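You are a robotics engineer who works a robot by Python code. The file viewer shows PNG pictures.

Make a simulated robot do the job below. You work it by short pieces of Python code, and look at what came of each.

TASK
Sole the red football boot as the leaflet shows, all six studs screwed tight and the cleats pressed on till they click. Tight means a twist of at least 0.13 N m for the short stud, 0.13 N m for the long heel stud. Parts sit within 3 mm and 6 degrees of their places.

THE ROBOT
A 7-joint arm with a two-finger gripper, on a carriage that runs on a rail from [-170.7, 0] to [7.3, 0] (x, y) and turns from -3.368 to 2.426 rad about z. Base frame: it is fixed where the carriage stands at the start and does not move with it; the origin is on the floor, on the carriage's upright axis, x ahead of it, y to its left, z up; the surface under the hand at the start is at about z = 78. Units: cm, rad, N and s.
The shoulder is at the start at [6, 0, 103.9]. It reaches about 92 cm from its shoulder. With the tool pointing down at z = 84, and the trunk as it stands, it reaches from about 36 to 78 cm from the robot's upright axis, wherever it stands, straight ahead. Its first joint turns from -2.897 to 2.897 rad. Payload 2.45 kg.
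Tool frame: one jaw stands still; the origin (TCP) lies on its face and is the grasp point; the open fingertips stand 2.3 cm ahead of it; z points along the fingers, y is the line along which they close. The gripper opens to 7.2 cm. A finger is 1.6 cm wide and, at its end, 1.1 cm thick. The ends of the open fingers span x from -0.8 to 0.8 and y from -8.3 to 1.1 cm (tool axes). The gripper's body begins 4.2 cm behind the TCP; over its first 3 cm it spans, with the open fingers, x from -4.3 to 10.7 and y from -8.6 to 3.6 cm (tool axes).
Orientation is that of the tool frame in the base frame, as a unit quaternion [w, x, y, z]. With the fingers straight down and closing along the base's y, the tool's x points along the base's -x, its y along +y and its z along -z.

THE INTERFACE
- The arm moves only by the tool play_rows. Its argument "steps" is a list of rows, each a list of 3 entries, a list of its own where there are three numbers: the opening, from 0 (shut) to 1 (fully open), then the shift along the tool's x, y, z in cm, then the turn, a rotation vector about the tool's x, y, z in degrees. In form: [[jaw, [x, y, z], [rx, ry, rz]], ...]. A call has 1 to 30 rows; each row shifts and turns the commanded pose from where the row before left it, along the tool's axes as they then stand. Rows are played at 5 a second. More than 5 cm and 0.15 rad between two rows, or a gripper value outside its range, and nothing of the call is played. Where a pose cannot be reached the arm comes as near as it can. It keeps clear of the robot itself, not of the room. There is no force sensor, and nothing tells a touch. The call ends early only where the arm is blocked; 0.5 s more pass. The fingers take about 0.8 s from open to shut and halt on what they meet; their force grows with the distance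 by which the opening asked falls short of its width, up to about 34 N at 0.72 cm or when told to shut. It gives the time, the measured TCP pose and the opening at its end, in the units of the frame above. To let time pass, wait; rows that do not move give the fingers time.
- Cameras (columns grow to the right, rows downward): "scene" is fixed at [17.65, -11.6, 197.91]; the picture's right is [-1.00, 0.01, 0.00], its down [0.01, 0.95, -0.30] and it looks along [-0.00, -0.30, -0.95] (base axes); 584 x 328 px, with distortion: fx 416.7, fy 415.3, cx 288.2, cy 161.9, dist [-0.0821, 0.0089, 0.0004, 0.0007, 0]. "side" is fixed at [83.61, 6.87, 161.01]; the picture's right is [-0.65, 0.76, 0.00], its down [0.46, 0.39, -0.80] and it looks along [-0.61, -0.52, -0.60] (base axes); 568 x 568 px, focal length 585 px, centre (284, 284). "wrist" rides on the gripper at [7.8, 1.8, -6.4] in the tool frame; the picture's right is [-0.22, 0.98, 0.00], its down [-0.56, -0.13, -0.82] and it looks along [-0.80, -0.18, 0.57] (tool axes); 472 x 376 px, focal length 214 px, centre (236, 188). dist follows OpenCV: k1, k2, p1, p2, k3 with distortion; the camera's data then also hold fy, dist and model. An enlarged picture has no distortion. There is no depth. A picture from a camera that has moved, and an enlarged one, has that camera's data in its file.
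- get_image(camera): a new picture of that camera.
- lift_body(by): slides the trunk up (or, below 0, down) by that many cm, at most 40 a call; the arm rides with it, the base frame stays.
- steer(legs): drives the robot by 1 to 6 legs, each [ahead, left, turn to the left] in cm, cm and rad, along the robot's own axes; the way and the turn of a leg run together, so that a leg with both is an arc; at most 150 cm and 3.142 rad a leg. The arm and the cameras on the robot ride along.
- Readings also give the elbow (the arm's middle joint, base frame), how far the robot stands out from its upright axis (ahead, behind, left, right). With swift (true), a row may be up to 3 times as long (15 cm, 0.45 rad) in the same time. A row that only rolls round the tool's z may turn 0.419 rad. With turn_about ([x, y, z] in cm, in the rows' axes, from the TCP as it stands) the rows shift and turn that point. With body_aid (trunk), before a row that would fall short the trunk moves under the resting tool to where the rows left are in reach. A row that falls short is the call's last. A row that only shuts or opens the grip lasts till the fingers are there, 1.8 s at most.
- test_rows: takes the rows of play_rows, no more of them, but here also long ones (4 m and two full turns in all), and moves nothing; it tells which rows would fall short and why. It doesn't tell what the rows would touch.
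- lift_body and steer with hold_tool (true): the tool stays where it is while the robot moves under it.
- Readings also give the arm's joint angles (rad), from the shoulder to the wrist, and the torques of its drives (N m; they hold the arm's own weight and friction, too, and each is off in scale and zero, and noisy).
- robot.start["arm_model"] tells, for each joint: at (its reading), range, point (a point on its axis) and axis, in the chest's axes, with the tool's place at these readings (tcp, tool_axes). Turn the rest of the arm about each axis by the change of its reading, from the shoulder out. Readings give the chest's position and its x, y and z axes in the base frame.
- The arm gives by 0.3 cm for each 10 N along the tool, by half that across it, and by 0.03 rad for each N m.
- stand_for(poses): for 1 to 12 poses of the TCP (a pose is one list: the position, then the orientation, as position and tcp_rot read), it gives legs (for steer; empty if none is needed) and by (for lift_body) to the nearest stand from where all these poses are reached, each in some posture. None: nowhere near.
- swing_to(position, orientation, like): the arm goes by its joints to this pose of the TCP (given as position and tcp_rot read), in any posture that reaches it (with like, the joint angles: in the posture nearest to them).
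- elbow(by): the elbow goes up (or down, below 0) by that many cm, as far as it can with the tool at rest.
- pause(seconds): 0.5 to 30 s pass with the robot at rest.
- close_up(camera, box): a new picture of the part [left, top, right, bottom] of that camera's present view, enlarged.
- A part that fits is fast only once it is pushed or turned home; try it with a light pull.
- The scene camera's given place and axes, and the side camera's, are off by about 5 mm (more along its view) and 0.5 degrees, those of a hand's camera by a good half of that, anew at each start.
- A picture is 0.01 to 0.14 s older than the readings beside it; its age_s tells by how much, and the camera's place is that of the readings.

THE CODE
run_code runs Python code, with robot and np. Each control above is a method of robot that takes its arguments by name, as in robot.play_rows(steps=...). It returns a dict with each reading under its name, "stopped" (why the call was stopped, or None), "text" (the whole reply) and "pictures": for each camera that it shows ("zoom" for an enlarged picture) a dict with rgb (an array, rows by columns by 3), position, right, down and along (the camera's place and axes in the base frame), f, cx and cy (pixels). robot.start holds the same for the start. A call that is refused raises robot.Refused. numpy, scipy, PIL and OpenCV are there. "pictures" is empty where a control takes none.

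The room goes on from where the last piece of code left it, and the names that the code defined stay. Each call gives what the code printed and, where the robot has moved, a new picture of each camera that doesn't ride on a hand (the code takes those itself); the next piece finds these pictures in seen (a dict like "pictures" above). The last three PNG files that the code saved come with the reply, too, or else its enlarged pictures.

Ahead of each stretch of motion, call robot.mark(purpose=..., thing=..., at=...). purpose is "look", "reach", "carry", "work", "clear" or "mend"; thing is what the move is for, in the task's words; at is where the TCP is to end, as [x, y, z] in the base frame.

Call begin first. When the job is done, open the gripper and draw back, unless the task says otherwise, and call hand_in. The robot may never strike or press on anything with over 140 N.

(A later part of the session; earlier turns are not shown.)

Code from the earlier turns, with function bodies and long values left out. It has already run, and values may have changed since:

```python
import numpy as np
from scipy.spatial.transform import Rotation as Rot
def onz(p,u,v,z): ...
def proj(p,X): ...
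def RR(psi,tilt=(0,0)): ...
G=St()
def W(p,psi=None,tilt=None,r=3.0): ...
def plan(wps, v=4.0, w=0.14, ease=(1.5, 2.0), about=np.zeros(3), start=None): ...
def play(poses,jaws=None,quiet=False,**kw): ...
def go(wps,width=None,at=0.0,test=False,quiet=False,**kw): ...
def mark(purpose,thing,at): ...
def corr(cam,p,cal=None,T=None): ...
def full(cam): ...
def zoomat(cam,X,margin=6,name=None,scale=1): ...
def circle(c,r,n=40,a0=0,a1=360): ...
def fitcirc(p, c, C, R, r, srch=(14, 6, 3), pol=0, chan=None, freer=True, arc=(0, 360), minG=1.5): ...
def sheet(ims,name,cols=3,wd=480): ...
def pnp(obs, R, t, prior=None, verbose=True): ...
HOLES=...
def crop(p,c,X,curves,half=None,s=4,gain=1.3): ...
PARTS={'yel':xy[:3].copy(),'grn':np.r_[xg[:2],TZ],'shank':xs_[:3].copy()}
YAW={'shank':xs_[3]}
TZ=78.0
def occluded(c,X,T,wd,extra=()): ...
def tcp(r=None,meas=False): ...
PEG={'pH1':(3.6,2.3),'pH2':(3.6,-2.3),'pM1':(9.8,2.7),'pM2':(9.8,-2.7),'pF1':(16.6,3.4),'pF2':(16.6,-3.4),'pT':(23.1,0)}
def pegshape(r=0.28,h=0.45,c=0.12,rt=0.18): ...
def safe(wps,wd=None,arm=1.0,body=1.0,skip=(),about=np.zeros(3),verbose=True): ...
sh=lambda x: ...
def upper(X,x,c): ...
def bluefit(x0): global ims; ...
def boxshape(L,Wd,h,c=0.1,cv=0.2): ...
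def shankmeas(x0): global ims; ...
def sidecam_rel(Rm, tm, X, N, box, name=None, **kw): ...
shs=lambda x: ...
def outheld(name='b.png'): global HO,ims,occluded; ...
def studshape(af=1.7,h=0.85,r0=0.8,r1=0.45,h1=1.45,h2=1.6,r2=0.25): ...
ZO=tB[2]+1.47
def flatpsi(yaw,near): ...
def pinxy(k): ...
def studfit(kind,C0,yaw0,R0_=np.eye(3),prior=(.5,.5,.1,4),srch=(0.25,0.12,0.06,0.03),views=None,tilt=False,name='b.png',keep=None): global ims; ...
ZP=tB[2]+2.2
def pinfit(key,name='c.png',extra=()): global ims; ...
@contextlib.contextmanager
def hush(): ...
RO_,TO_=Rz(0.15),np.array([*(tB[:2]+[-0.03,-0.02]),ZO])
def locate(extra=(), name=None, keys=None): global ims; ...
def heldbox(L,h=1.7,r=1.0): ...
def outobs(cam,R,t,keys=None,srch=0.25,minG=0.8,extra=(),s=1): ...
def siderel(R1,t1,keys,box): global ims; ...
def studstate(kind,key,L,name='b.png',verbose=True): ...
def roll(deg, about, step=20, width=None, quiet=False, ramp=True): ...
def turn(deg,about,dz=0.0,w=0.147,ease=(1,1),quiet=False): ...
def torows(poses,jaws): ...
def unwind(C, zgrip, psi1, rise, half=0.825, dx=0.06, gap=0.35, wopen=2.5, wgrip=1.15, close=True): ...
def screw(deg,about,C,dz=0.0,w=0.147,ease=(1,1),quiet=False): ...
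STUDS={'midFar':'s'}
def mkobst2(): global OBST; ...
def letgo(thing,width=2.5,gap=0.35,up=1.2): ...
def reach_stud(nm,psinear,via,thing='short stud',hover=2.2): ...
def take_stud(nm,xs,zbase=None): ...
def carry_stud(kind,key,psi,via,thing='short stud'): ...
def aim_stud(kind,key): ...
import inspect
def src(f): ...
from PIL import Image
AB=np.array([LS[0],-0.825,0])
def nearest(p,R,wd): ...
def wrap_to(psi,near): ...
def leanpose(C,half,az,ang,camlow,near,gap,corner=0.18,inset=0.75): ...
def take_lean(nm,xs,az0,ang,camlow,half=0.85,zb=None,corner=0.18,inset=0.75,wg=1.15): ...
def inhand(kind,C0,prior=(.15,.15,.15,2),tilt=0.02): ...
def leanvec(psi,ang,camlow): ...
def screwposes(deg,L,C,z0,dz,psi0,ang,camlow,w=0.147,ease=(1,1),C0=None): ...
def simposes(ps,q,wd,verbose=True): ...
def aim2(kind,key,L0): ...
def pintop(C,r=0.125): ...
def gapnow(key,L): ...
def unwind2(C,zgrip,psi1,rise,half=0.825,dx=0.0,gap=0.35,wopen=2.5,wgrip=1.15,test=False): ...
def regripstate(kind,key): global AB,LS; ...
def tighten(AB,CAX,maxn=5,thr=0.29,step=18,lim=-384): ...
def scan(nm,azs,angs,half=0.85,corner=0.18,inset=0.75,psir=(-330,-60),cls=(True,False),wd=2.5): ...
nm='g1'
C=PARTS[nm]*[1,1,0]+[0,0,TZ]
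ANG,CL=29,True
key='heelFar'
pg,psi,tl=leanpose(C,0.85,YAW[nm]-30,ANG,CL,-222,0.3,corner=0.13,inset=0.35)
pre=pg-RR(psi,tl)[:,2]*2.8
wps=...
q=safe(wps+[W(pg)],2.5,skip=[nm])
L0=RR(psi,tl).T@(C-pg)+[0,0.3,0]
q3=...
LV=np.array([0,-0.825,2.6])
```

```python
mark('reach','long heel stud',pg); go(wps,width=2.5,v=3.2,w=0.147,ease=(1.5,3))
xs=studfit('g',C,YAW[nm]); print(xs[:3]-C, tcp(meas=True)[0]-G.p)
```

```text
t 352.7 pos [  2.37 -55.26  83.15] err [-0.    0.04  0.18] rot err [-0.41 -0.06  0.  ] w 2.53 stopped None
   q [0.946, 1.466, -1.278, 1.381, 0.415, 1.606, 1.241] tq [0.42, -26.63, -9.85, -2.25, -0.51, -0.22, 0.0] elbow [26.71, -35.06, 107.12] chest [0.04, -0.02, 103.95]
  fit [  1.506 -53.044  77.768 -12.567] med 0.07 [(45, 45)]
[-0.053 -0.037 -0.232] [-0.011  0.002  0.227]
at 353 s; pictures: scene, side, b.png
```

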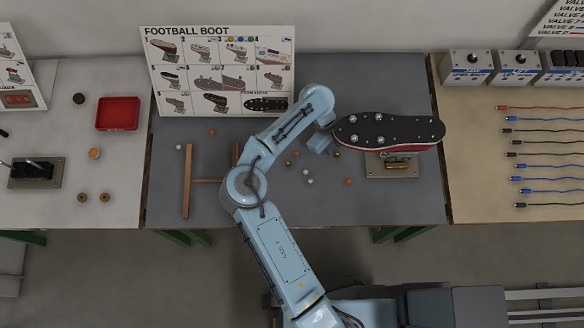

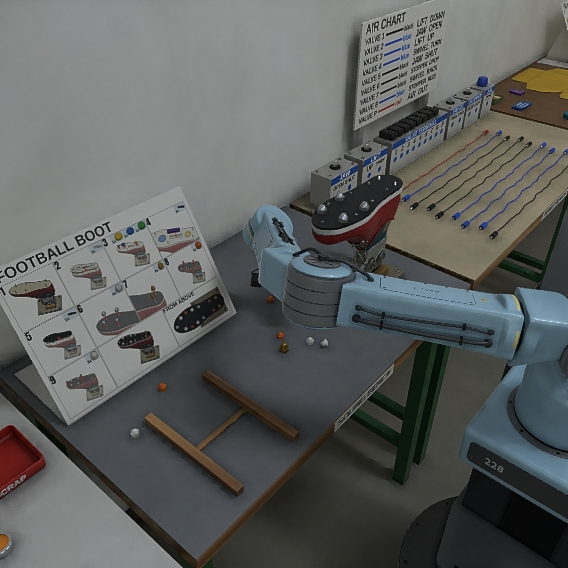

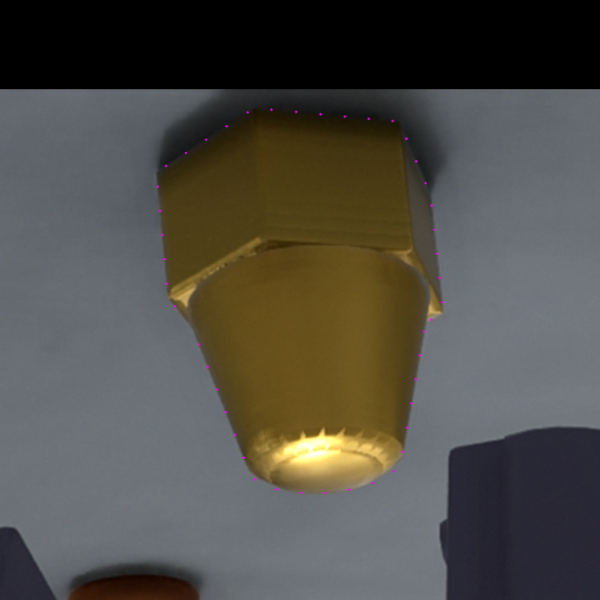

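```python
s_=inspect.getsource(take_lean).replace("W(tgt+[0,0,1.1],psi,tl,r=0.5)","W(tgt-RR(psi,tl)[:,2]*1.3,psi,tl,r=0.5)"); exec(s_)
Cs=take_lean('g1',xs,-42,ANG,CL,zb=77.77,corner=0.1,inset=0.35)
LS,xs=inhand('g',Cs)
```

```text
t 354.7 pos [  1.49 -54.38  80.4 ] err [ 0.05 -0.11  0.14] rot err [ 0.19 -0.14  0.36] w 1.65 stopped None
   q [0.953, 1.504, -1.257, 1.407, 0.466, 1.553, 1.241] tq [0.51, -26.19, -10.15, -2.18, -0.59, -0.13, -0.01] elbow [26.64, -35.26, 105.33] chest [0.04, -0.02, 103.95]
  fit [   1.409  -52.776   77.563 -131.969   -0.041    0.003] med 0.44 [(22, 46)]
in tool [ 0.41  -1.077  2.862] 0.6 [-2.367  0.181]
at 355 s; pictures: scene, side, b.png
```

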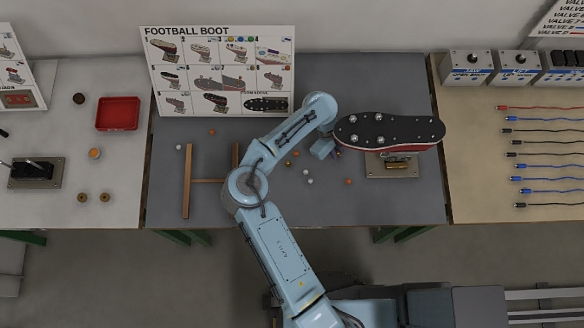

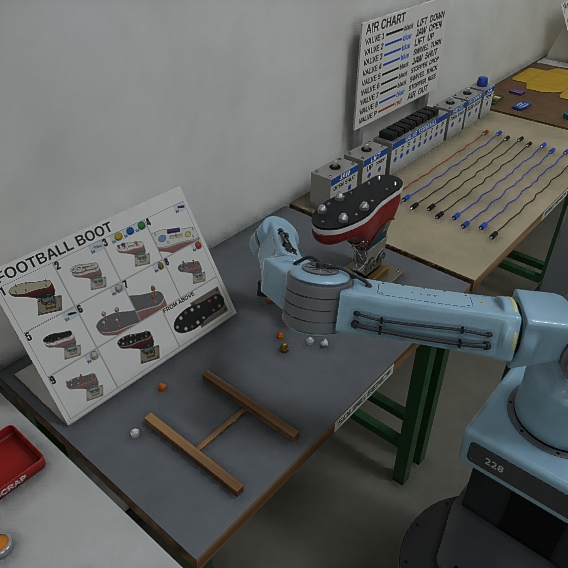

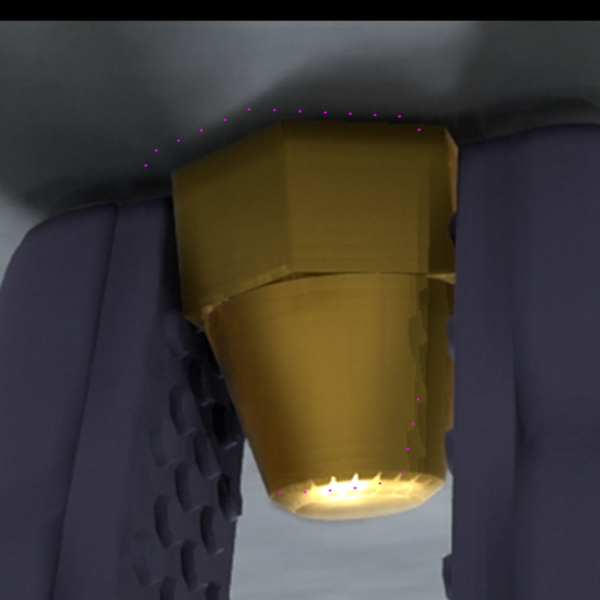

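```python
def inhand(kind,C0,prior=(.08,.08,.08,2),tilt=0.01,srch=(0.1,0.06,0.03)):
    p,R=tcp(); L=R.T@(C0-p); L[1]=-0.835; xs=studfit(kind,p+R@L,G.psi+90,prior=prior,tilt=tilt,srch=srch); L=R.T@(xs[:3]-p); print('in tool',L,round(xs[3]-G.psi-90,1),np.degrees(xs[4:])); return L,xs
LS,xs=inhand('g',Cs); p,R=tcp(); print(R.T@(Cs-p))
```

```text
fit [   1.455  -53.159   77.815 -132.671    0.003    0.002] med 0.14 [(24, 46)]
in tool [ 0.541 -0.825  2.499] -0.1 [0.154 0.098]
[ 0.529 -0.945  2.558]
at 355 s; pictures: b.png
```

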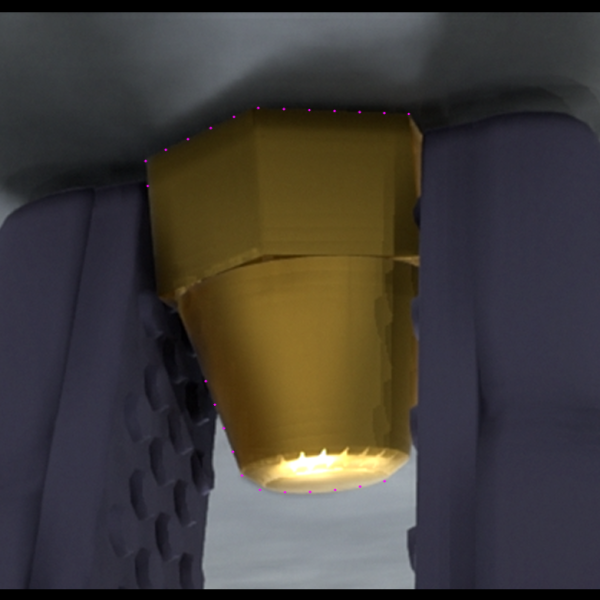

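```python
LS=np.array([0.52,-0.833,2.525])
p1=-205; t1=leanvec(p1,ANG,CL); ph=np.r_[pinxy(key),ZP+1.2]-RR(p1,t1)@LS; pg=G.p.copy()
w2=[W(pg+[0.9,-0.8,1.8],r=1.5),W(pg+[8.5,-4,15],r=4),W([10,-59,109.5],r=5),W(ph+[3,-1,3.5],p1,t1,r=3),W(ph,p1,t1)]
q=safe(w2); print(len(plan(w2,v=3.6,w=0.147,ease=(2,3))))
mark('carry','long heel stud',ph-[0,0,1.9]); go(w2,v=3.6,w=0.147,ease=(2,3))
Image.fromarray(robot.get_image(camera='wrist')['pictures']['wrist']['rgb']).resize((944,752)).save('a.png')
p,R=tcp(); L1,xs=inhand('g',p+R@LS); print(tcp(meas=True)[0]-G.p)
R1,t1=locate(heldbox(LS,2.2),name='c.png')
```

```text
n 41 {'fore': (2.8, 0), 'wrist': (2.3, 0), 'flange': (2.6, 0), 'body': (2.5, 4), 'fing': (1.2, 40)} q [ 1.31  1.03 -1.25  1.26  0.04  1.51  0.79] lim [1.56 0.57 1.26 0.93 2.42 0.61 1.74]
   parts {'o1': 2.8}
20
t 359.1 pos [-19.4  -54.72 106.93] err [-0.25 -0.04  0.4 ] rot err [ 0.03 -0.08  0.3 ] w 1.65 stopped None
   q [1.318, 1.023, -1.234, 1.248, 0.023, 1.518, 0.791] tq [-0.09, -25.12, -8.45, -6.21, -0.54, -0.42, 0.0] elbow [11.28, -35.38, 123.89] chest [0.03, -0.02, 103.88]
  fit [ -19.461  -53.631  104.086 -114.687    0.001    0.005] med 0.22 [(24, 46)]
in tool [ 0.548 -0.819  2.49 ] 0.3 [0.085 0.289]
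[-0.237 -0.061  0.441]
  pegs ['pH1', 'pH2'] res [0.4 0.3] shift [ 0.488 -0.277 -0.134] [-0.06 -0.   -0.17]
at 359 s; pictures: scene, side, a.png, b.png, c.png
```

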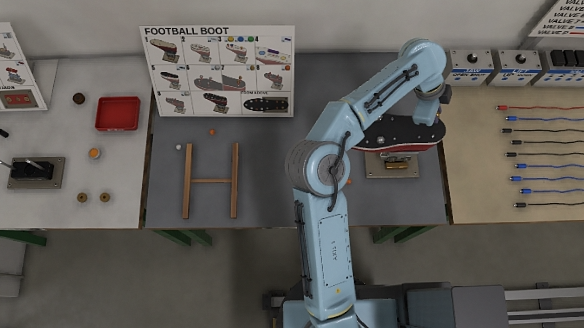

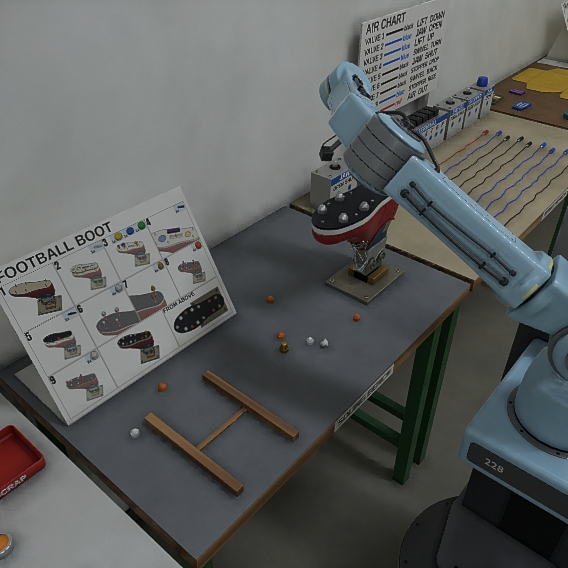

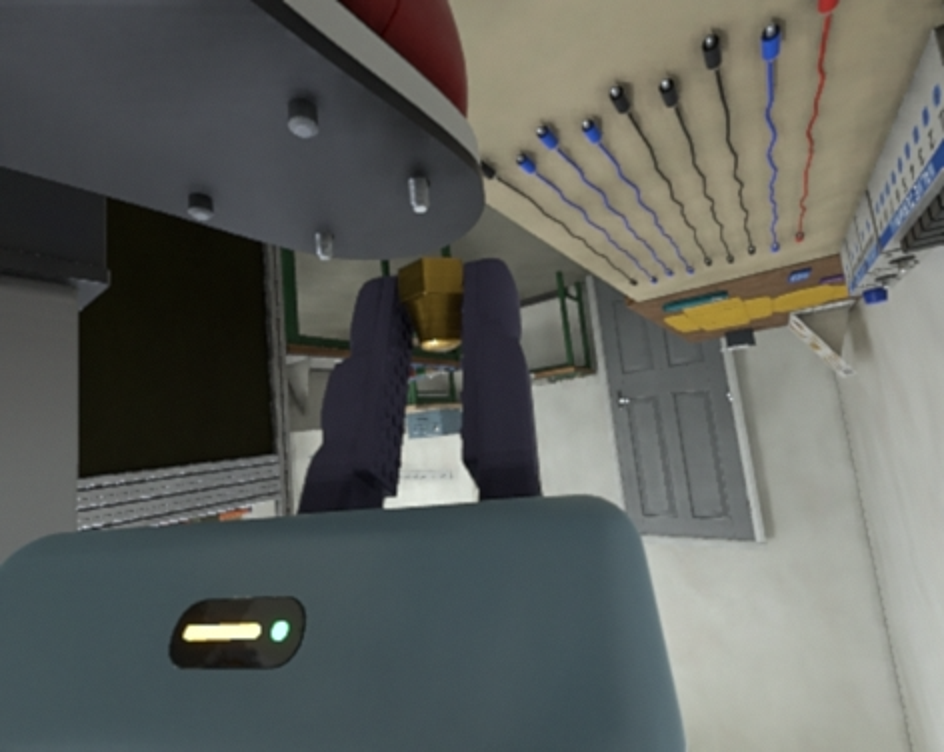

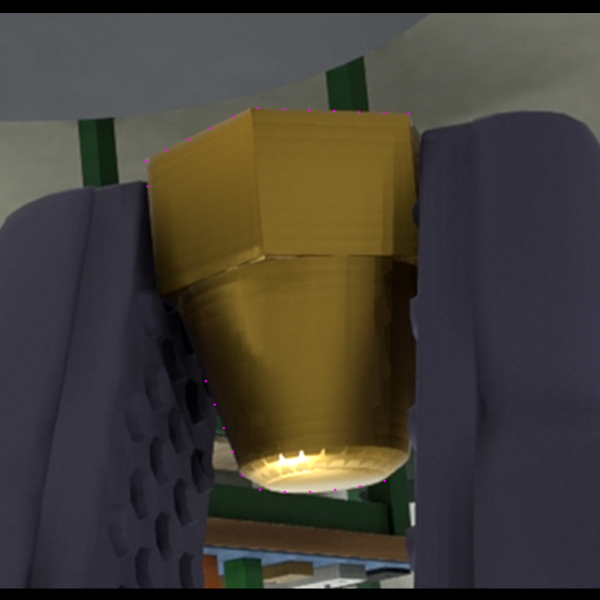

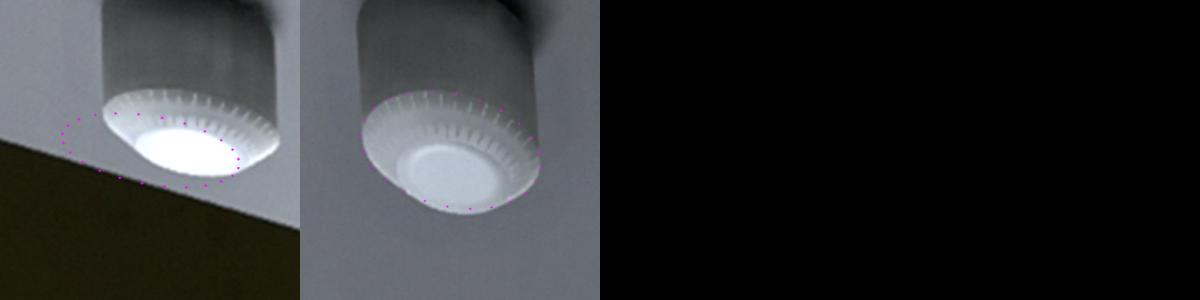

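```python
PINOFF=np.array([0.025,-0.008])
def feats(keys):
    F={}
    for k in keys:
        if k in PEG: F[k]=(np.r_[PEG[k],0.5],0.165)
        else: F[k]=(np.r_[np.array(HOLES[k])+PINOFF,0.72],0.15)
    return F
def locate2(keys,extra=(),dev=None,name='c.png',srch=(0.12,0.05,0.025),prior=(.15,.15,.15),verbose=True):
    dev=tcp(meas=True)[0]-G.p if dev is None else np.array(dev); T=tcp(); wd=G.last['width']; fc=full('wrist'); ob={}; cr=[]
    for k,(X,r) in feats(keys).items():
        C=TO_-dev+RO_@X; uv=proj(fc,C)[0]
        if (C-fc['position'])@fc['along']<2 or np.linalg.norm(C-fc['position'])>17 or not(6<uv[0]<466 and 6<uv[1]<370): continue
        if occluded(fc,circle(C,r,8)[0],T,wd,extra).sum()>2: continue
        z=zoomat('wrist',circle(C,0.55,8)[0],4); c=corr('wrist',z); px=c['f']/((C-c['position'])@c['along'])
        f=fitcirc(z,c,C,RO_,r,[max(2,a*px) for a in srch],0,freer=True,minG=0.5)
        if f is None: continue
        Xc=circle([0,0,0],f[1],24)[0]@RO_.T+f[0]; cr.append(crop(z,c,circle(C,0.35,12)[0],[Xc],s=3,gain=1.3))
        if verbose: print(' ',k,np.round(f[0]-C,3),round(f[1],3),round(f[2],2),f[3])
        if f[3]>=30 and f[2]<0.8 and abs(f[1]-r)<0.03: ob[k]=(c,X,proj(c,f[0])[0],1.0)
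    if name and cr: sheet(cr,name,cols=4,wd=300)
    cen=np.mean([v[1] for v in ob.values()],0)
    R1,t1=pnp([(c,X-cen,uv,s) for c,X,uv,s in ob.values()],RO_,TO_-dev+RO_@cen,prior=np.array([*prior,.003,.003,.003]),verbose=False); t1=t1-R1@cen
    print('  feats',list(ob),'res',np.round([np.linalg.norm(proj(c,t1+R1@X)[0]-uv) for c,X,uv,s in ob.values()],1),'shift',t1+R1@cen-TO_-RO_@cen,np.round(np.degrees(Rot.from_matrix(R1@RO_.T).as_rotvec()),2))
    return R1,t1
R1,t1=locate2(['pH1','pH2','heelFar','heelNear'],heldbox(LS,2.2,0.9))
```

```text
pH1 [-0.002 -0.029  0.   ] 0.175 0.16 48
  pH2 [0.007 0.012 0.   ] 0.166 0.56 48
  heelFar [0.022 0.016 0.   ] 0.15 0.12 48
  heelNear [ 0.023 -0.013  0.   ] 0.149 0.1 48
  feats ['pH1', 'pH2', 'heelFar', 'heelNear'] res [0.6 0.4 0.3 0.3] shift [ 0.201  0.125 -0.486] [-0.    0.09  0.05]
at 359 s; pictures: c.png
```

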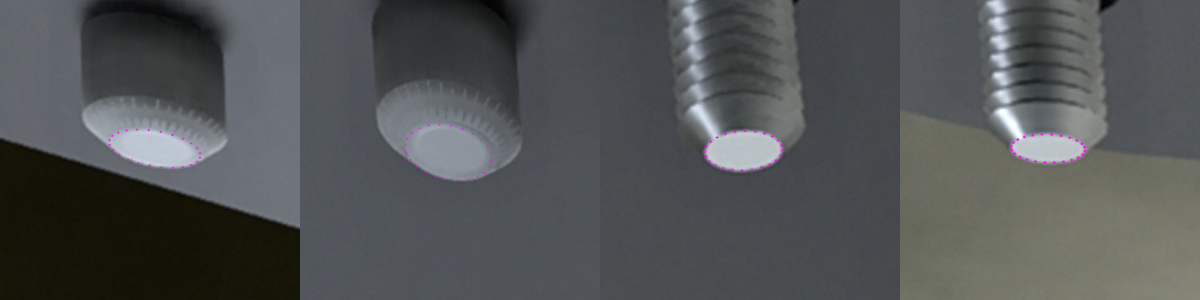

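```python
def pintip(key,R1,t1): return t1+R1@np.r_[np.array(HOLES[key])+PINOFF,0.72]
xp=pintip(key,R1,t1); p,R=tcp(); S=p+R@LS; print(xp,S,S-xp)
d=xp-S+[0,0,0.6]; d[:2]*=0.8
wps=[W(G.p+d)]; safe(wps,verbose=False); go(wps,v=0.6)
R1,t1=locate2(['pH1','pH2','heelFar','heelNear'],heldbox(LS,2.2,0.9))
xp=pintip(key,R1,t1); p,R=tcp(); S=p+R@LS; print(xp,S,S-xp)
```

```text
[-19.291 -53.507 102.376] [-19.493 -53.6   104.069] [-0.201 -0.094  1.693]
t 360.2 pos [-19.1  -54.61 105.79] err [-0.11 -0.    0.35] rot err [0.12 0.04 0.04] w 1.65 stopped None
   q [1.3, 1.045, -1.251, 1.278, 0.063, 1.492, 0.791] tq [0.06, -25.38, -8.25, -5.95, -0.57, -0.43, 0.05] elbow [11.85, -35.45, 123.25] chest [0.03, -0.02, 103.93]
  pH1 [-0.005  0.041  0.   ] 0.046 0.64 45
  pH2 [ 0.079 -0.053  0.   ] 0.168 0.46 48
  heelNear [ 0.127 -0.078  0.   ] 0.147 0.11 48
  feats ['pH2', 'heelNear'] res [0.3 0.5] shift [ 0.108  0.046 -0.367] [ 0.    0.01 -0.16]
[-19.393 -53.579 102.492] [-19.332 -53.523 102.977] [0.061 0.055 0.485]
at 360 s; pictures: scene, side, c.png
```

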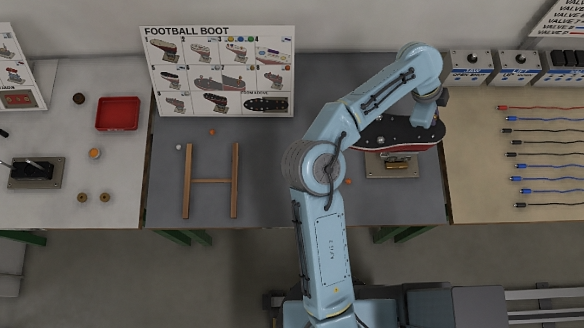

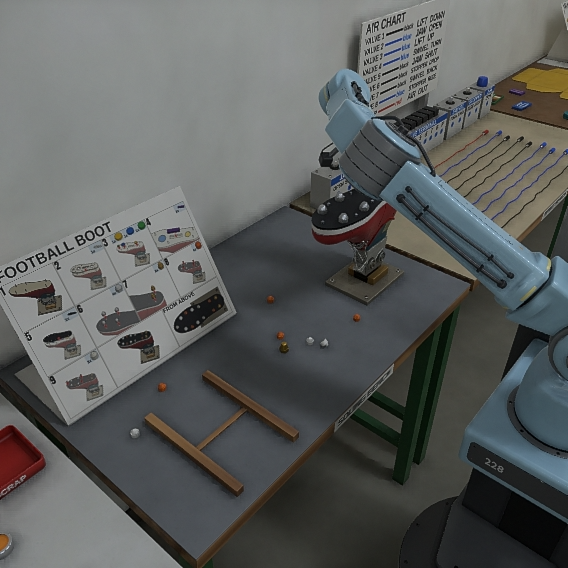

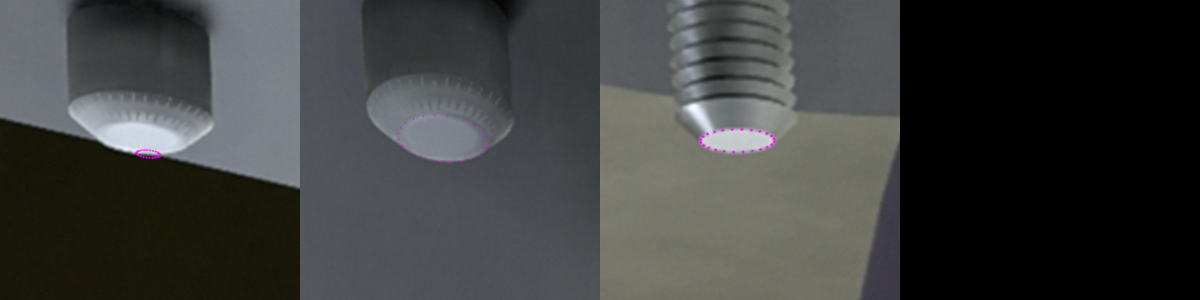

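```python
d=np.array([-0.05,-0.045,0]); p0=G.p.copy()
go([W(p0+d+[0,0,-0.35],r=0.2),W(p0+d+[0,0,-1.08])],v=0.45)
R1,t1=locate2(['pH1','pH2','heelNear'],heldbox(LS,2.2,0.9))
xp=pintip(key,R1,t1); p,R=tcp(); L1,xs=inhand('g',p+R@LS); S=p+R@LS; print(xp,S,S-xp+[0,0,0.72])
```

```text
t 361.4 pos [-19.11 -54.61 104.75] err [-0.07  0.04  0.39] rot err [0.12 0.04 0.04] w 1.65 stopped None
   q [1.3, 1.056, -1.244, 1.29, 0.079, 1.47, 0.799] tq [-0.77, -22.33, -6.3, -4.61, -0.03, 0.2, 0.1] elbow [12.37, -35.61, 122.99] chest [0.03, -0.0, 103.94]
  pH1 [ 0.07  -0.089  0.   ] 0.028 0.72 48
  pH2 [ 0.148 -0.113  0.   ] 0.147 0.16 36
  feats ['pH2'] res [0.] shift [ 0.113  0.009 -0.469] [0. 0. 0.]
  fit [ -19.332  -53.622  101.912 -114.956    0.002    0.004] med 0.11 [(24, 46)]
in tool [ 0.573 -0.804  2.479] 0.0 [0.09 0.22]
[-19.382 -53.62  102.39 ] [-19.382 -53.567 101.897] [0.001 0.054 0.228]
at 361 s; pictures: scene, side, c.png, b.png
```

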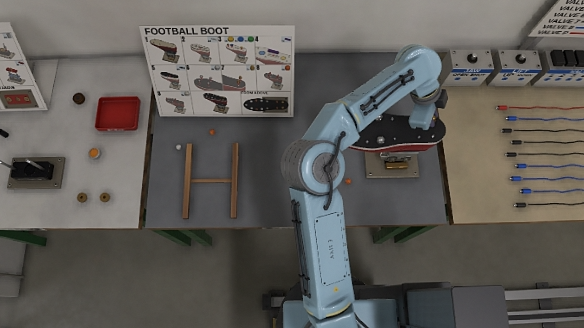

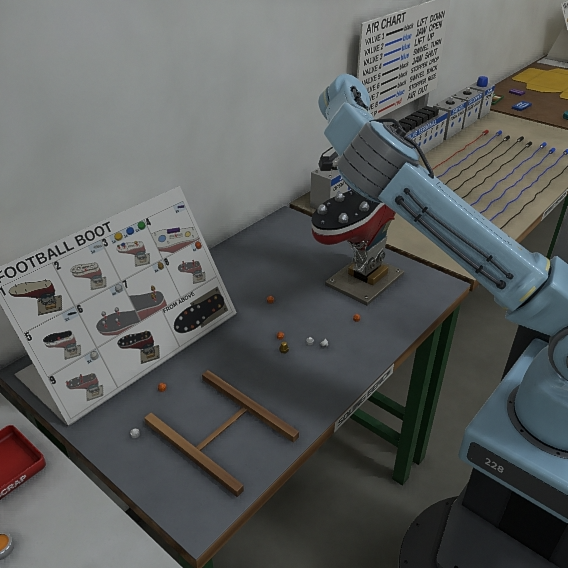

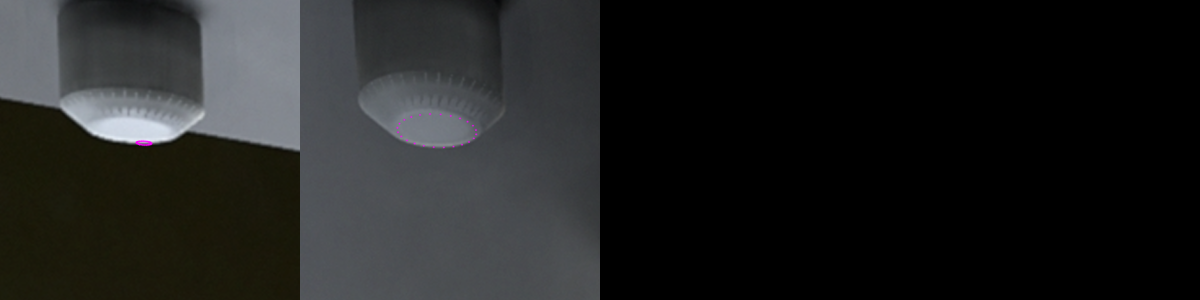

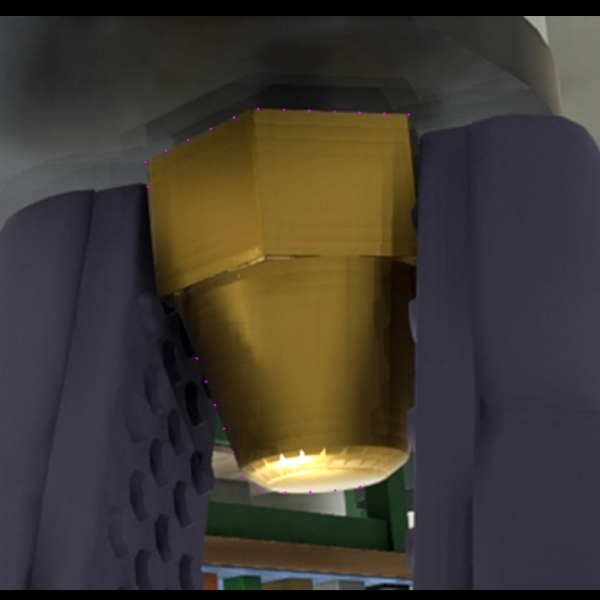

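```python
S=G.p+RR(G.psi,G.tilt)@LS; CAX=np.array([-19.44,-53.59])
ps=screwposes(45,LS,CAX,S[2],0.08,G.psi,ANG,CL,C0=S[:2])
q,ok=simposes(ps,np.array(G.last['joint angles']),1.65); assert ok
mark('work','long heel stud',ps[-1][0]); r=play(ps)
p,R=tcp(); L1,xs=inhand('g',p+R@LS)
def risefor(top): return ZO+top+0.35-(G.p+RR(G.psi,G.tilt)@[0,0,2.3])[2]
CAX=np.array([-19.47,-53.60])
ps=unwind2(CAX,ZO+0.25+2.3,G.psi+240,risefor(2.35),test=True); print(len(ps))
for p_,a,t in ps[:9]: print(np.round(p_+RR(a,t)@[0,0,2.3]-np.r_[CAX,ZO],2),round(a),np.round(t))
```

```text
n 7 {'flange': (5.4, 0), 'body': (4.0, 0), 'fing': (0.0, 5)} q [ 1.52  1.19 -1.29  0.92 -0.16  2.23  1.13] lim [1.34 0.87 1.27 0.89 2.7  0.64 1.88] err 0.0 dq 0.13
t 363.2 pos [-19.89 -54.61 104.82] err [ 0.06 -0.01  0.38] rot err [ 0.16 -0.3   0.1 ] w 1.65 stopped None
   q [1.527, 1.182, -1.271, 0.906, -0.188, 2.239, 1.126] tq [-0.02, -26.26, -6.17, -4.84, -0.15, -0.03, 0.03] elbow [4.02, -38.28, 118.03] chest [0.04, -0.01, 103.93]
  fit [ -19.429  -53.681  102.002 -160.052    0.002   -0.   ] med 0.09 [(25, 46)]
in tool [ 0.59  -0.796  2.461] -0.1 [ 0.126 -0.021]
  n 24 {'body': (4.1, 0), 'fing': (0.1, 20)} q [ 1.94  0.66 -0.14  1.37 -0.28  1.32 -2.28] lim [0.91 0.87 1.26 0.87 2.49 0.63 0.67] err 0.0 dq 0.33
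24
[-0.87  0.05  0.29] -250 [27. 10.]
[-1.19 -0.07  0.39] -250 [27. 10.]
[-1.17 -0.15  1.19] -250 [20.  7.]
[-1.15 -0.23  2.1 ] -250 [14.  5.]
[-1.13 -0.32  2.7 ] -250 [7. 2.]
[-1.1 -0.4  2.7] -250 [0. 0.]
[-1.1 -0.4  2.7] -239 [0. 0.]
[-1.1 -0.4  2.7] -217 [0. 0.]
[-1.1 -0.4  2.7] -195 [0. 0.]
at 363 s; pictures: scene, side, b.png
```

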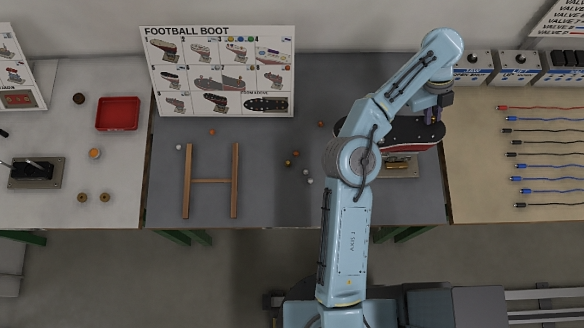

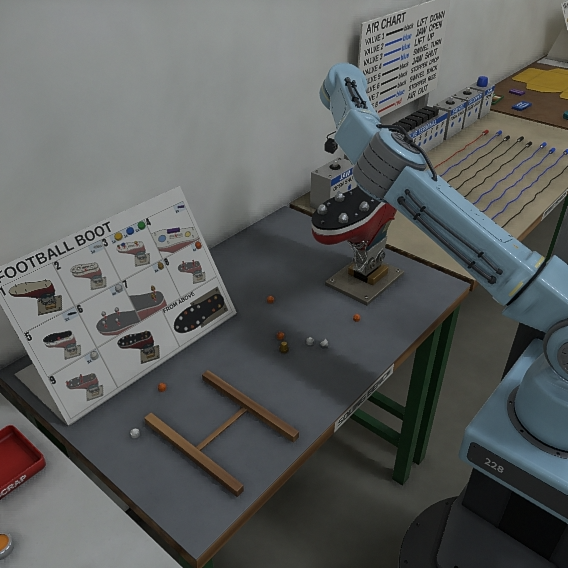

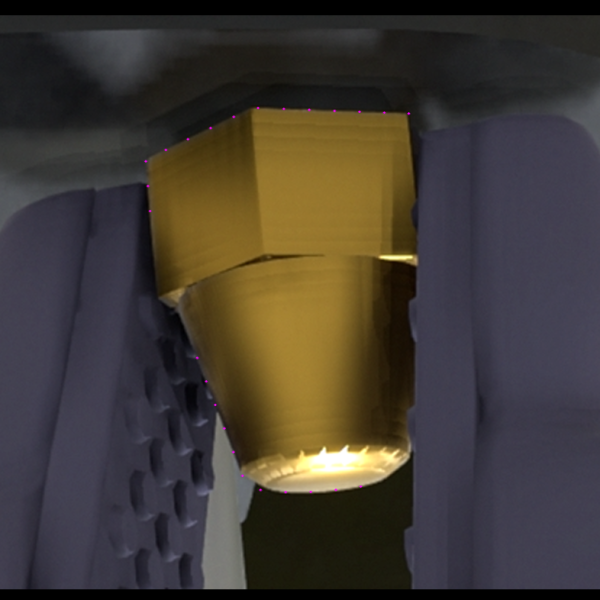

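```python
s_=inspect.getsource(unwind2).replace("ps=[here(),(p1+[0,0,0.1],G.psi,G.tilt.copy())]","ps=[(G.p+[0,0,0.12],G.psi,G.tilt.copy()),(p1+[0,0,0.25],G.psi,G.tilt.copy())]"); exec(s_)
r=unwind2(CAX,ZO+0.25+2.3,G.psi+240,risefor(2.35))
Image.fromarray(robot.get_image(camera='wrist')['pictures']['wrist']['rgb']).resize((944,752)).save('a.png')
p,R=tcp(); L1,xs=inhand('g',p+R@[0,-0.83,2.55],prior=(.12,.12,.15,2),srch=(0.15,0.08,0.03)); print(G.last['width'],tcp(meas=True)[0]-G.p)
```

```text
fit [-19.389 -53.647 102.072  79.932   0.001  -0.002] med 0.17 [(20, 42)]
in tool [-0.086 -0.856  2.617] -0.1 [ 0.056 -0.111]
1.65 [-0.07  -0.041  0.151]
at 369 s; pictures: scene, side, a.png, b.png
```

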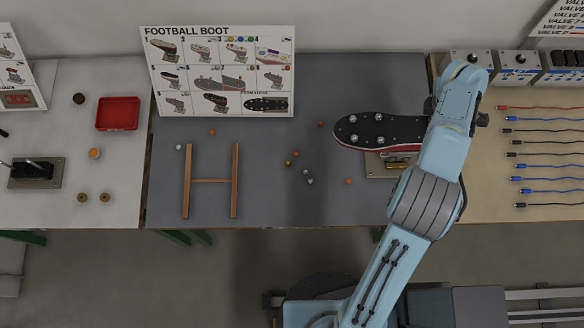

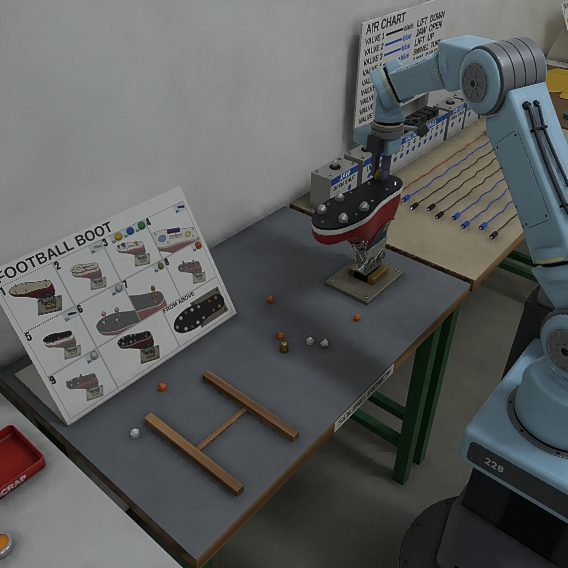

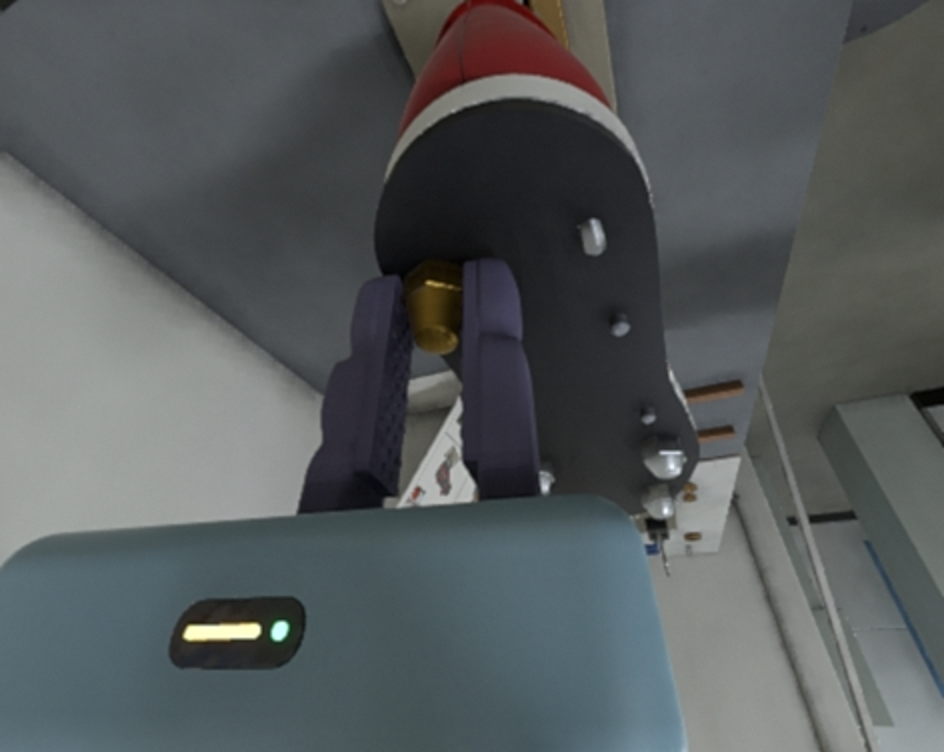

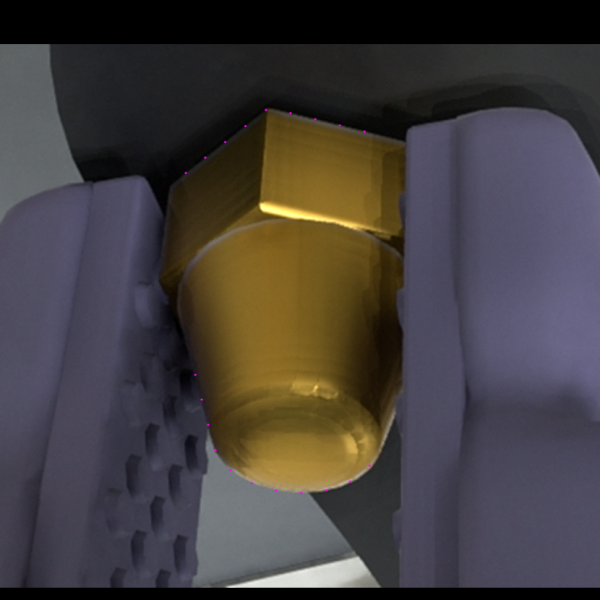

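```python
def state2(kind,key,L,keys,fit=True):
    global LS,AB
    p,R=tcp(); R1,t1=locate2(keys,heldbox(L,2.2,0.9),verbose=False)
    if fit:
        L,xs=inhand(kind,p+R@L,prior=(.1,.1,.12,3),srch=(0.15,0.08,0.03))
        cam=np.array([7.8,1.8,-6.4]); s=(-0.835-1.8)/(L[1]-1.8); L=cam+(L-cam)*(1+0.6*(s-1)); LS=L; AB=np.array([L[0],-0.825,0])
    rel=p+R@L-pintip(key,R1,t1)+[0,0,0.72]; print('  L',L,'stud-pin',rel,'pin',pintip(key,R1,t1)[:2]); return rel
FK_=['heelNear','pH1','pH2','pM1']
rel=state2('g',key,L1,FK_)
CAX=np.array([-19.44,-53.62])
r=screw(350,AB,CAX,dz=-0.08); rel=state2('g',key,LS,FK_)
```

```text
feats ['heelNear', 'pH1'] res [0.1 0.1] shift [ 0.059  0.007 -0.212] [-0.    0.01 -0.01]
  fit [-19.385 -53.649 102.066  79.997   0.001  -0.002] med 0.1 [(20, 42)]
in tool [-0.09  -0.857  2.623] -0.0 [ 0.071 -0.093]
  L [-0.051 -0.844  2.577] stud-pin [ 0.015 -0.007  0.184] pin [-19.437 -53.622]
t 378.3 pos [-19.52 -52.86 104.71] err [-0.03 -0.07  0.1 ] rot err [ 0.23 -0.11  0.46] w 1.65 stopped None
   q [1.407, 1.344, -1.794, 1.363, 0.531, 2.32, 2.601] tq [-0.69, -29.18, -11.5, -4.13, 1.14, 0.53, 0.08] elbow [8.85, -39.6, 113.96] chest [0.03, -0.0, 103.96]
Traceback (most recent call last):
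  File "code136", line 11, in <module>
    r=screw(350,AB,CAX,dz=-0.08); rel=state2('g',key,LS,FK_)
                                      ~~~~~~^^^^^^^^^^^^^^^^
  File "code136", line 3, in state2
    p,R=tcp(); R1,t1=locate2(keys,heldbox(L,2.2,0.9),verbose=False)
                     ~~~~~~~^^^^^^^^^^^^^^^^^^^^^^^^^^^^^^^^^^^^^^^
  File "code131", line 22, in locate2
    R1,t1=pnp([(c,X-cen,uv,s) for c,X,uv,s in ob.values()],RO_,TO_-dev+RO_@cen,prior=np.array([*prior,.003,.003,.003]),verbose=False); t1=t1-R1@cen
                                                                       ~~~^~~~
ValueError: matmul: Input operand 1 does not have enough dimensions (has 0, gufunc core with signature (n?,k),(k,m?)->(n?,m?) requires 1)
at 378 s; pictures: scene, side, b.png, c.png
```

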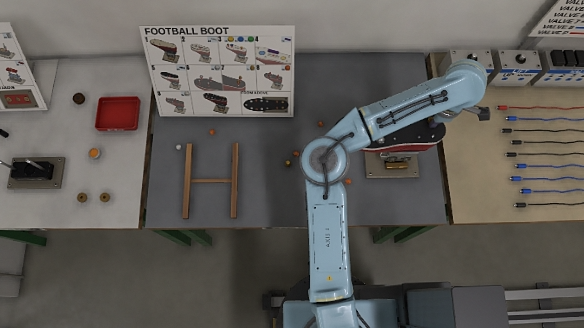

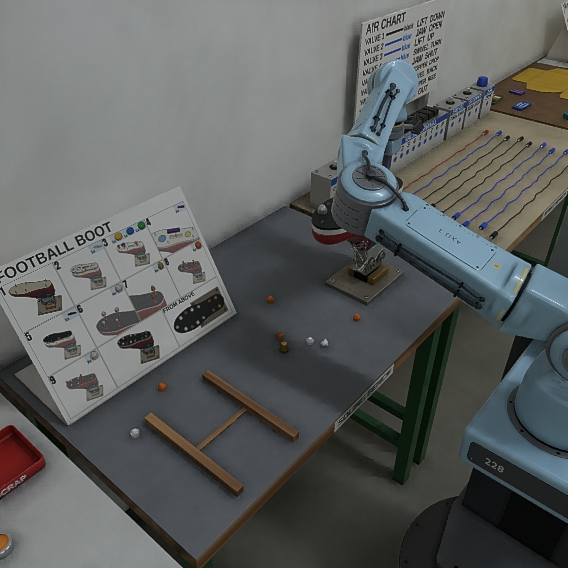

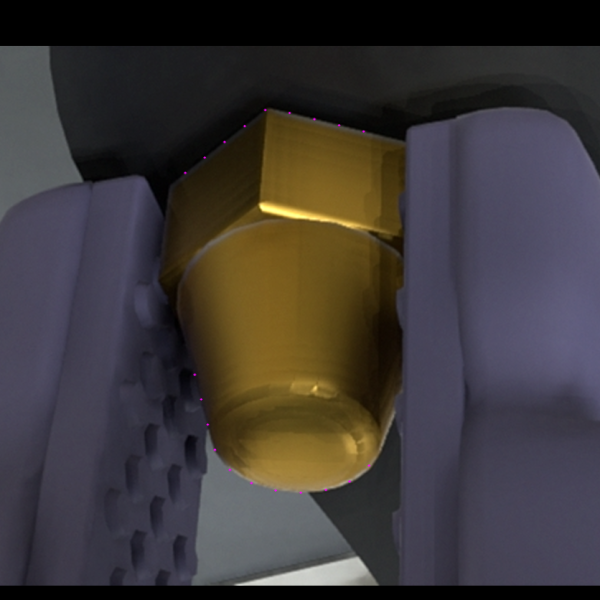

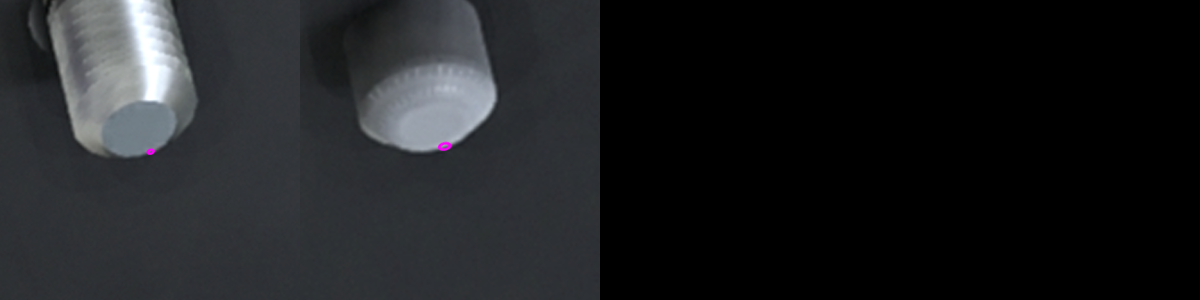

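```python
import cv2
from scipy.ndimage import map_coordinates, gaussian_filter
def circsearch(z,c,C,R,r,span=0.3,step=0.02):
    g=gaussian_filter(z['rgb'].astype(float),(1,1,0)); g=np.log(g+8)
    X,N=circle([0,0,0],r,32); uv0=proj(c,X@R.T+C); cu=proj(c,C)[0]; n=uv0-cu; n/=np.linalg.norm(n,axis=1)[:,None]
    px=c['f']/((C-c['position'])@c['along']); a=np.arange(-span,span+1e-6,step)*px; D=np.stack(np.meshgrid(a,a),-1).reshape(-1,2)
    h=max(1.5,0.02*px); P=uv0[None]+D[:,None]
    def samp(Q): return np.stack([map_coordinates(g[...,k],[Q[...,1]-0.5,Q[...,0]-0.5],order=1,mode='nearest') for k in range(3)],-1)
    e=np.linalg.norm(samp(P+n*h)-samp(P-n*h),axis=-1); sc=np.minimum(e,0.15).mean(1)+0.0*e.mean(1)
    inner=samp((cu+(uv0-cu)*0.6)[None]+D[:,None]).mean(-1).std(1); sc=sc-0.7*inner-0.01*np.linalg.norm(D,axis=1)/px/span
    return onz(c,*(cu+D[sc.argmax()]),C[2])
s_=inspect.getsource(locate2).replace("f=fitcirc(z,c,C,RO_,r,[max(2,a*px) for a in srch],0,freer=True,minG=0.5)","C1=circsearch(z,c,C,RO_,r); f=fitcirc(z,c,C1,RO_,r,[max(2,a*px) for a in (0.035,0.02)],0,freer=True,minG=0.5)"); exec(s_)
rel=state2('g',key,LS,FK_)
```

```text
feats ['heelNear', 'pH1'] res [0.2 0.3] shift [ 0.051  0.001 -0.229] [-0.    0.02 -0.05]
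  fit [ -19.382  -53.637  101.952 -269.426   -0.001    0.   ] med 0.09 [(21, 42)]
in tool [-0.096 -0.853  2.653] 0.6 [-0.029  0.019]
  L [-0.065 -0.842  2.617] stud-pin [0.034 0.001 0.078] pin [-19.447 -53.627]
at 378 s; pictures: c.png, b.png
```

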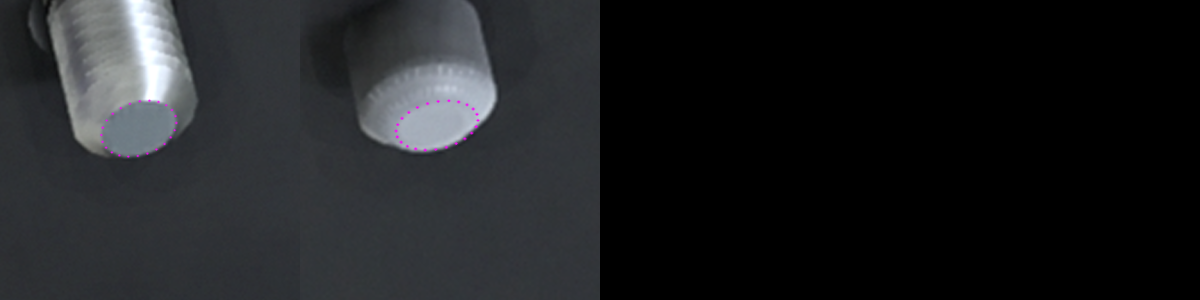

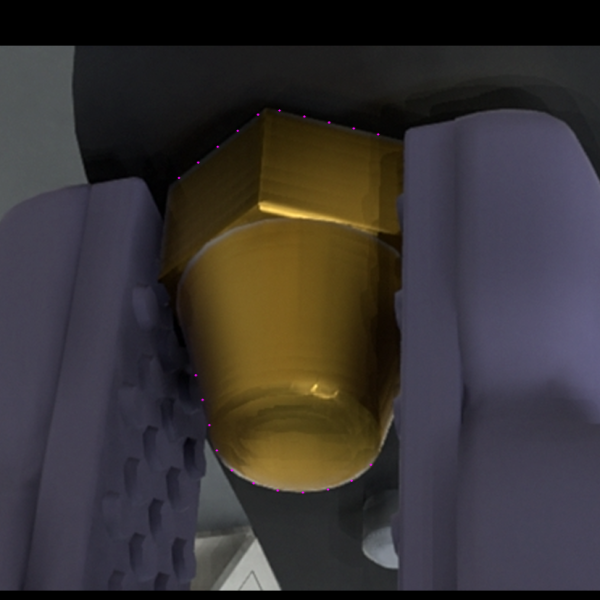

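```python
r=unwind2(CAX,ZO+0.18+2.3,G.psi+360,risefor(2.28)); rel=state2('g',key,np.array([0,-0.835,2.6]),FK_)
assert abs(LS[0])<0.25 and LS[2]<2.85
r=screw(350,AB,CAX,dz=-0.08); rel=state2('g',key,LS,FK_)
```

```text
feats ['heelNear', 'pH1'] res [0.4 0.6] shift [ 0.039 -0.013 -0.421] [-0.01  0.02 -0.09]
  fit [-19.721 -53.526 102.211  90.053  -0.01    0.002] med 0.08 [(17, 42)]
in tool [ 0.292 -0.729  2.407] 0.1 [-0.602  0.118]
  L [ 0.104 -0.793  2.628] stud-pin [-0.068  0.051  0.272] pin [-19.463 -53.64 ]
t 393.3 pos [-19.67 -52.71 104.91] err [-0.19  0.08  0.37] rot err [0.   0.   0.33] w 1.65 stopped None
   q [1.396, 1.293, -1.726, 1.365, 0.539, 2.215, 2.51] tq [-0.46, -25.8, -10.07, -3.49, 0.35, 0.37, 0.07] elbow [9.08, -38.77, 115.73] chest [-0.05, 0.0, 103.91]
  feats ['heelNear', 'pH1', 'pH2'] res [0.2 0.5 0.2] shift [ 0.134  0.003 -0.446] [ 0.03  0.   -0.07]
  fit [ -19.302  -53.628  101.674 -259.708    0.002   -0.002] med 0.14 [(22, 42)]
in tool [-0.028 -0.857  2.865] 0.3 [ 0.106 -0.104]
  L [ 0.012 -0.844  2.818] stud-pin [0.021 0.002 0.03 ] pin [-19.365 -53.624]
at 393 s; pictures: scene, side, c.png, b.png
```

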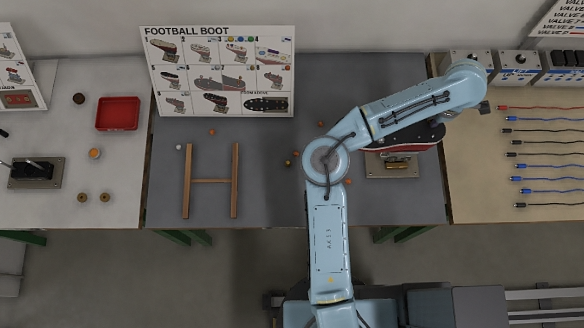

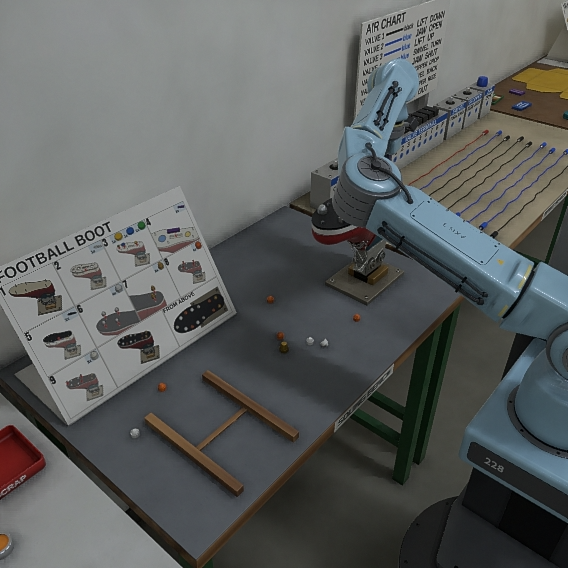

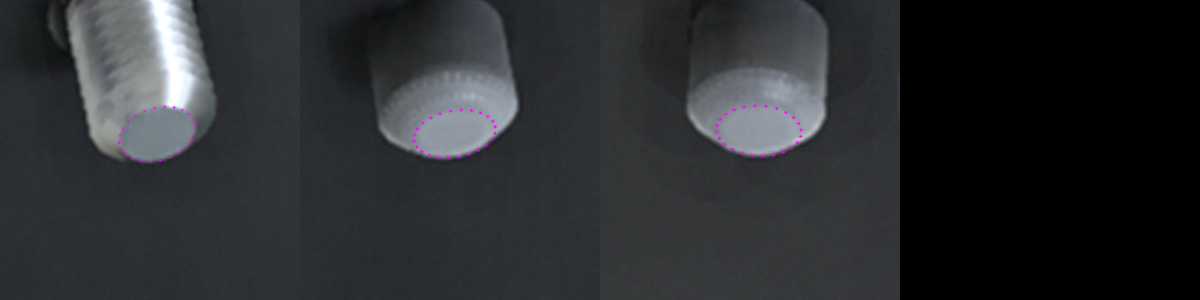

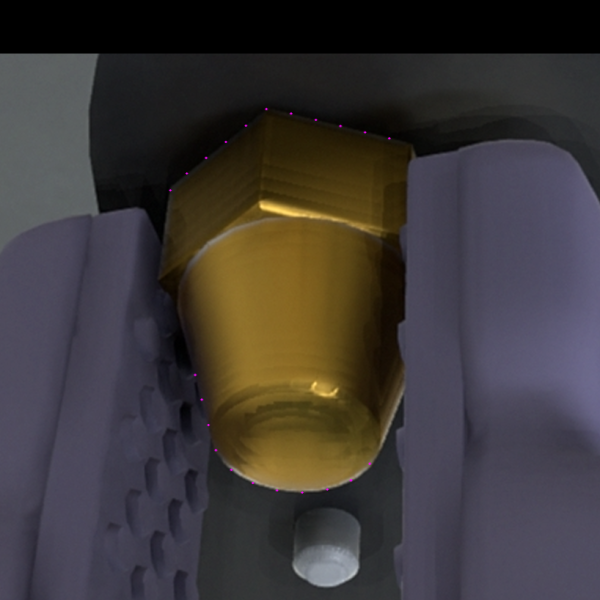

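```python
r=unwind2(CAX,ZO+0.0+2.3,G.psi+360,risefor(2.2))
dv=tcp(meas=True)[0]-G.p
rel=state2('g',key,np.array([0,-0.835,2.3+dv[2]+0.02]),FK_)
assert abs(LS[0])<0.25 and LS[2]<2.85
r=screw(300,AB,CAX,dz=-0.03)
if r['joint torques'][6]<0.33: print(tighten(AB,CAX,maxn=4,thr=0.31,step=25))
rel=state2('g',key,LS,FK_)
```

```text
feats ['heelNear', 'pH1', 'pH2'] res [0.4 0.5 0.2] shift [-0.007 -0.027 -0.4  ] [ 0.02  0.02 -0.11]
  fit [-19.419 -53.647 101.702 100.214   0.      0.001] med 0.06 [(21, 42)]
in tool [-0.009 -0.857  2.736] 0.2 [0.017 0.05 ]
  L [ 0.03  -0.844  2.689] stud-pin [0.046 0.011 0.01 ] pin [-19.507 -53.652]
t 407.7 pos [-20.39 -53.37 104.87] err [-0.19 -0.06  0.46] rot err [ 0.07 -0.09  0.37] w 1.65 stopped None
   q [1.421, 1.101, -1.421, 1.326, 0.475, 1.887, 1.744] tq [-0.44, -26.69, -9.81, -7.12, 1.01, 0.08, 0.17] elbow [7.43, -36.6, 121.62] chest [0.08, 0.04, 103.88]
-315.0 tq 0.17 w 1.65 q [2.01 2.06]
-340.0 tq 0.39 w 1.65 q [2.12 2.4 ]
True
  feats ['heelNear', 'pH1', 'pH2'] res [0.6 0.6 0.3] shift [ 0.069 -0.01  -0.397] [ 0.04  0.06 -0.2 ]
  fit [ -19.363  -53.618  101.653 -247.755    0.001   -0.001] med 0.1 [(21, 42)]
in tool [-0.035 -0.859  2.753] 2.2 [ 0.068 -0.079]
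  L [ 0.008 -0.845  2.702] stud-pin [ 0.027  0.012 -0.039] pin [-19.436 -53.631]
at 410 s; pictures: scene, side, c.png, b.png
```

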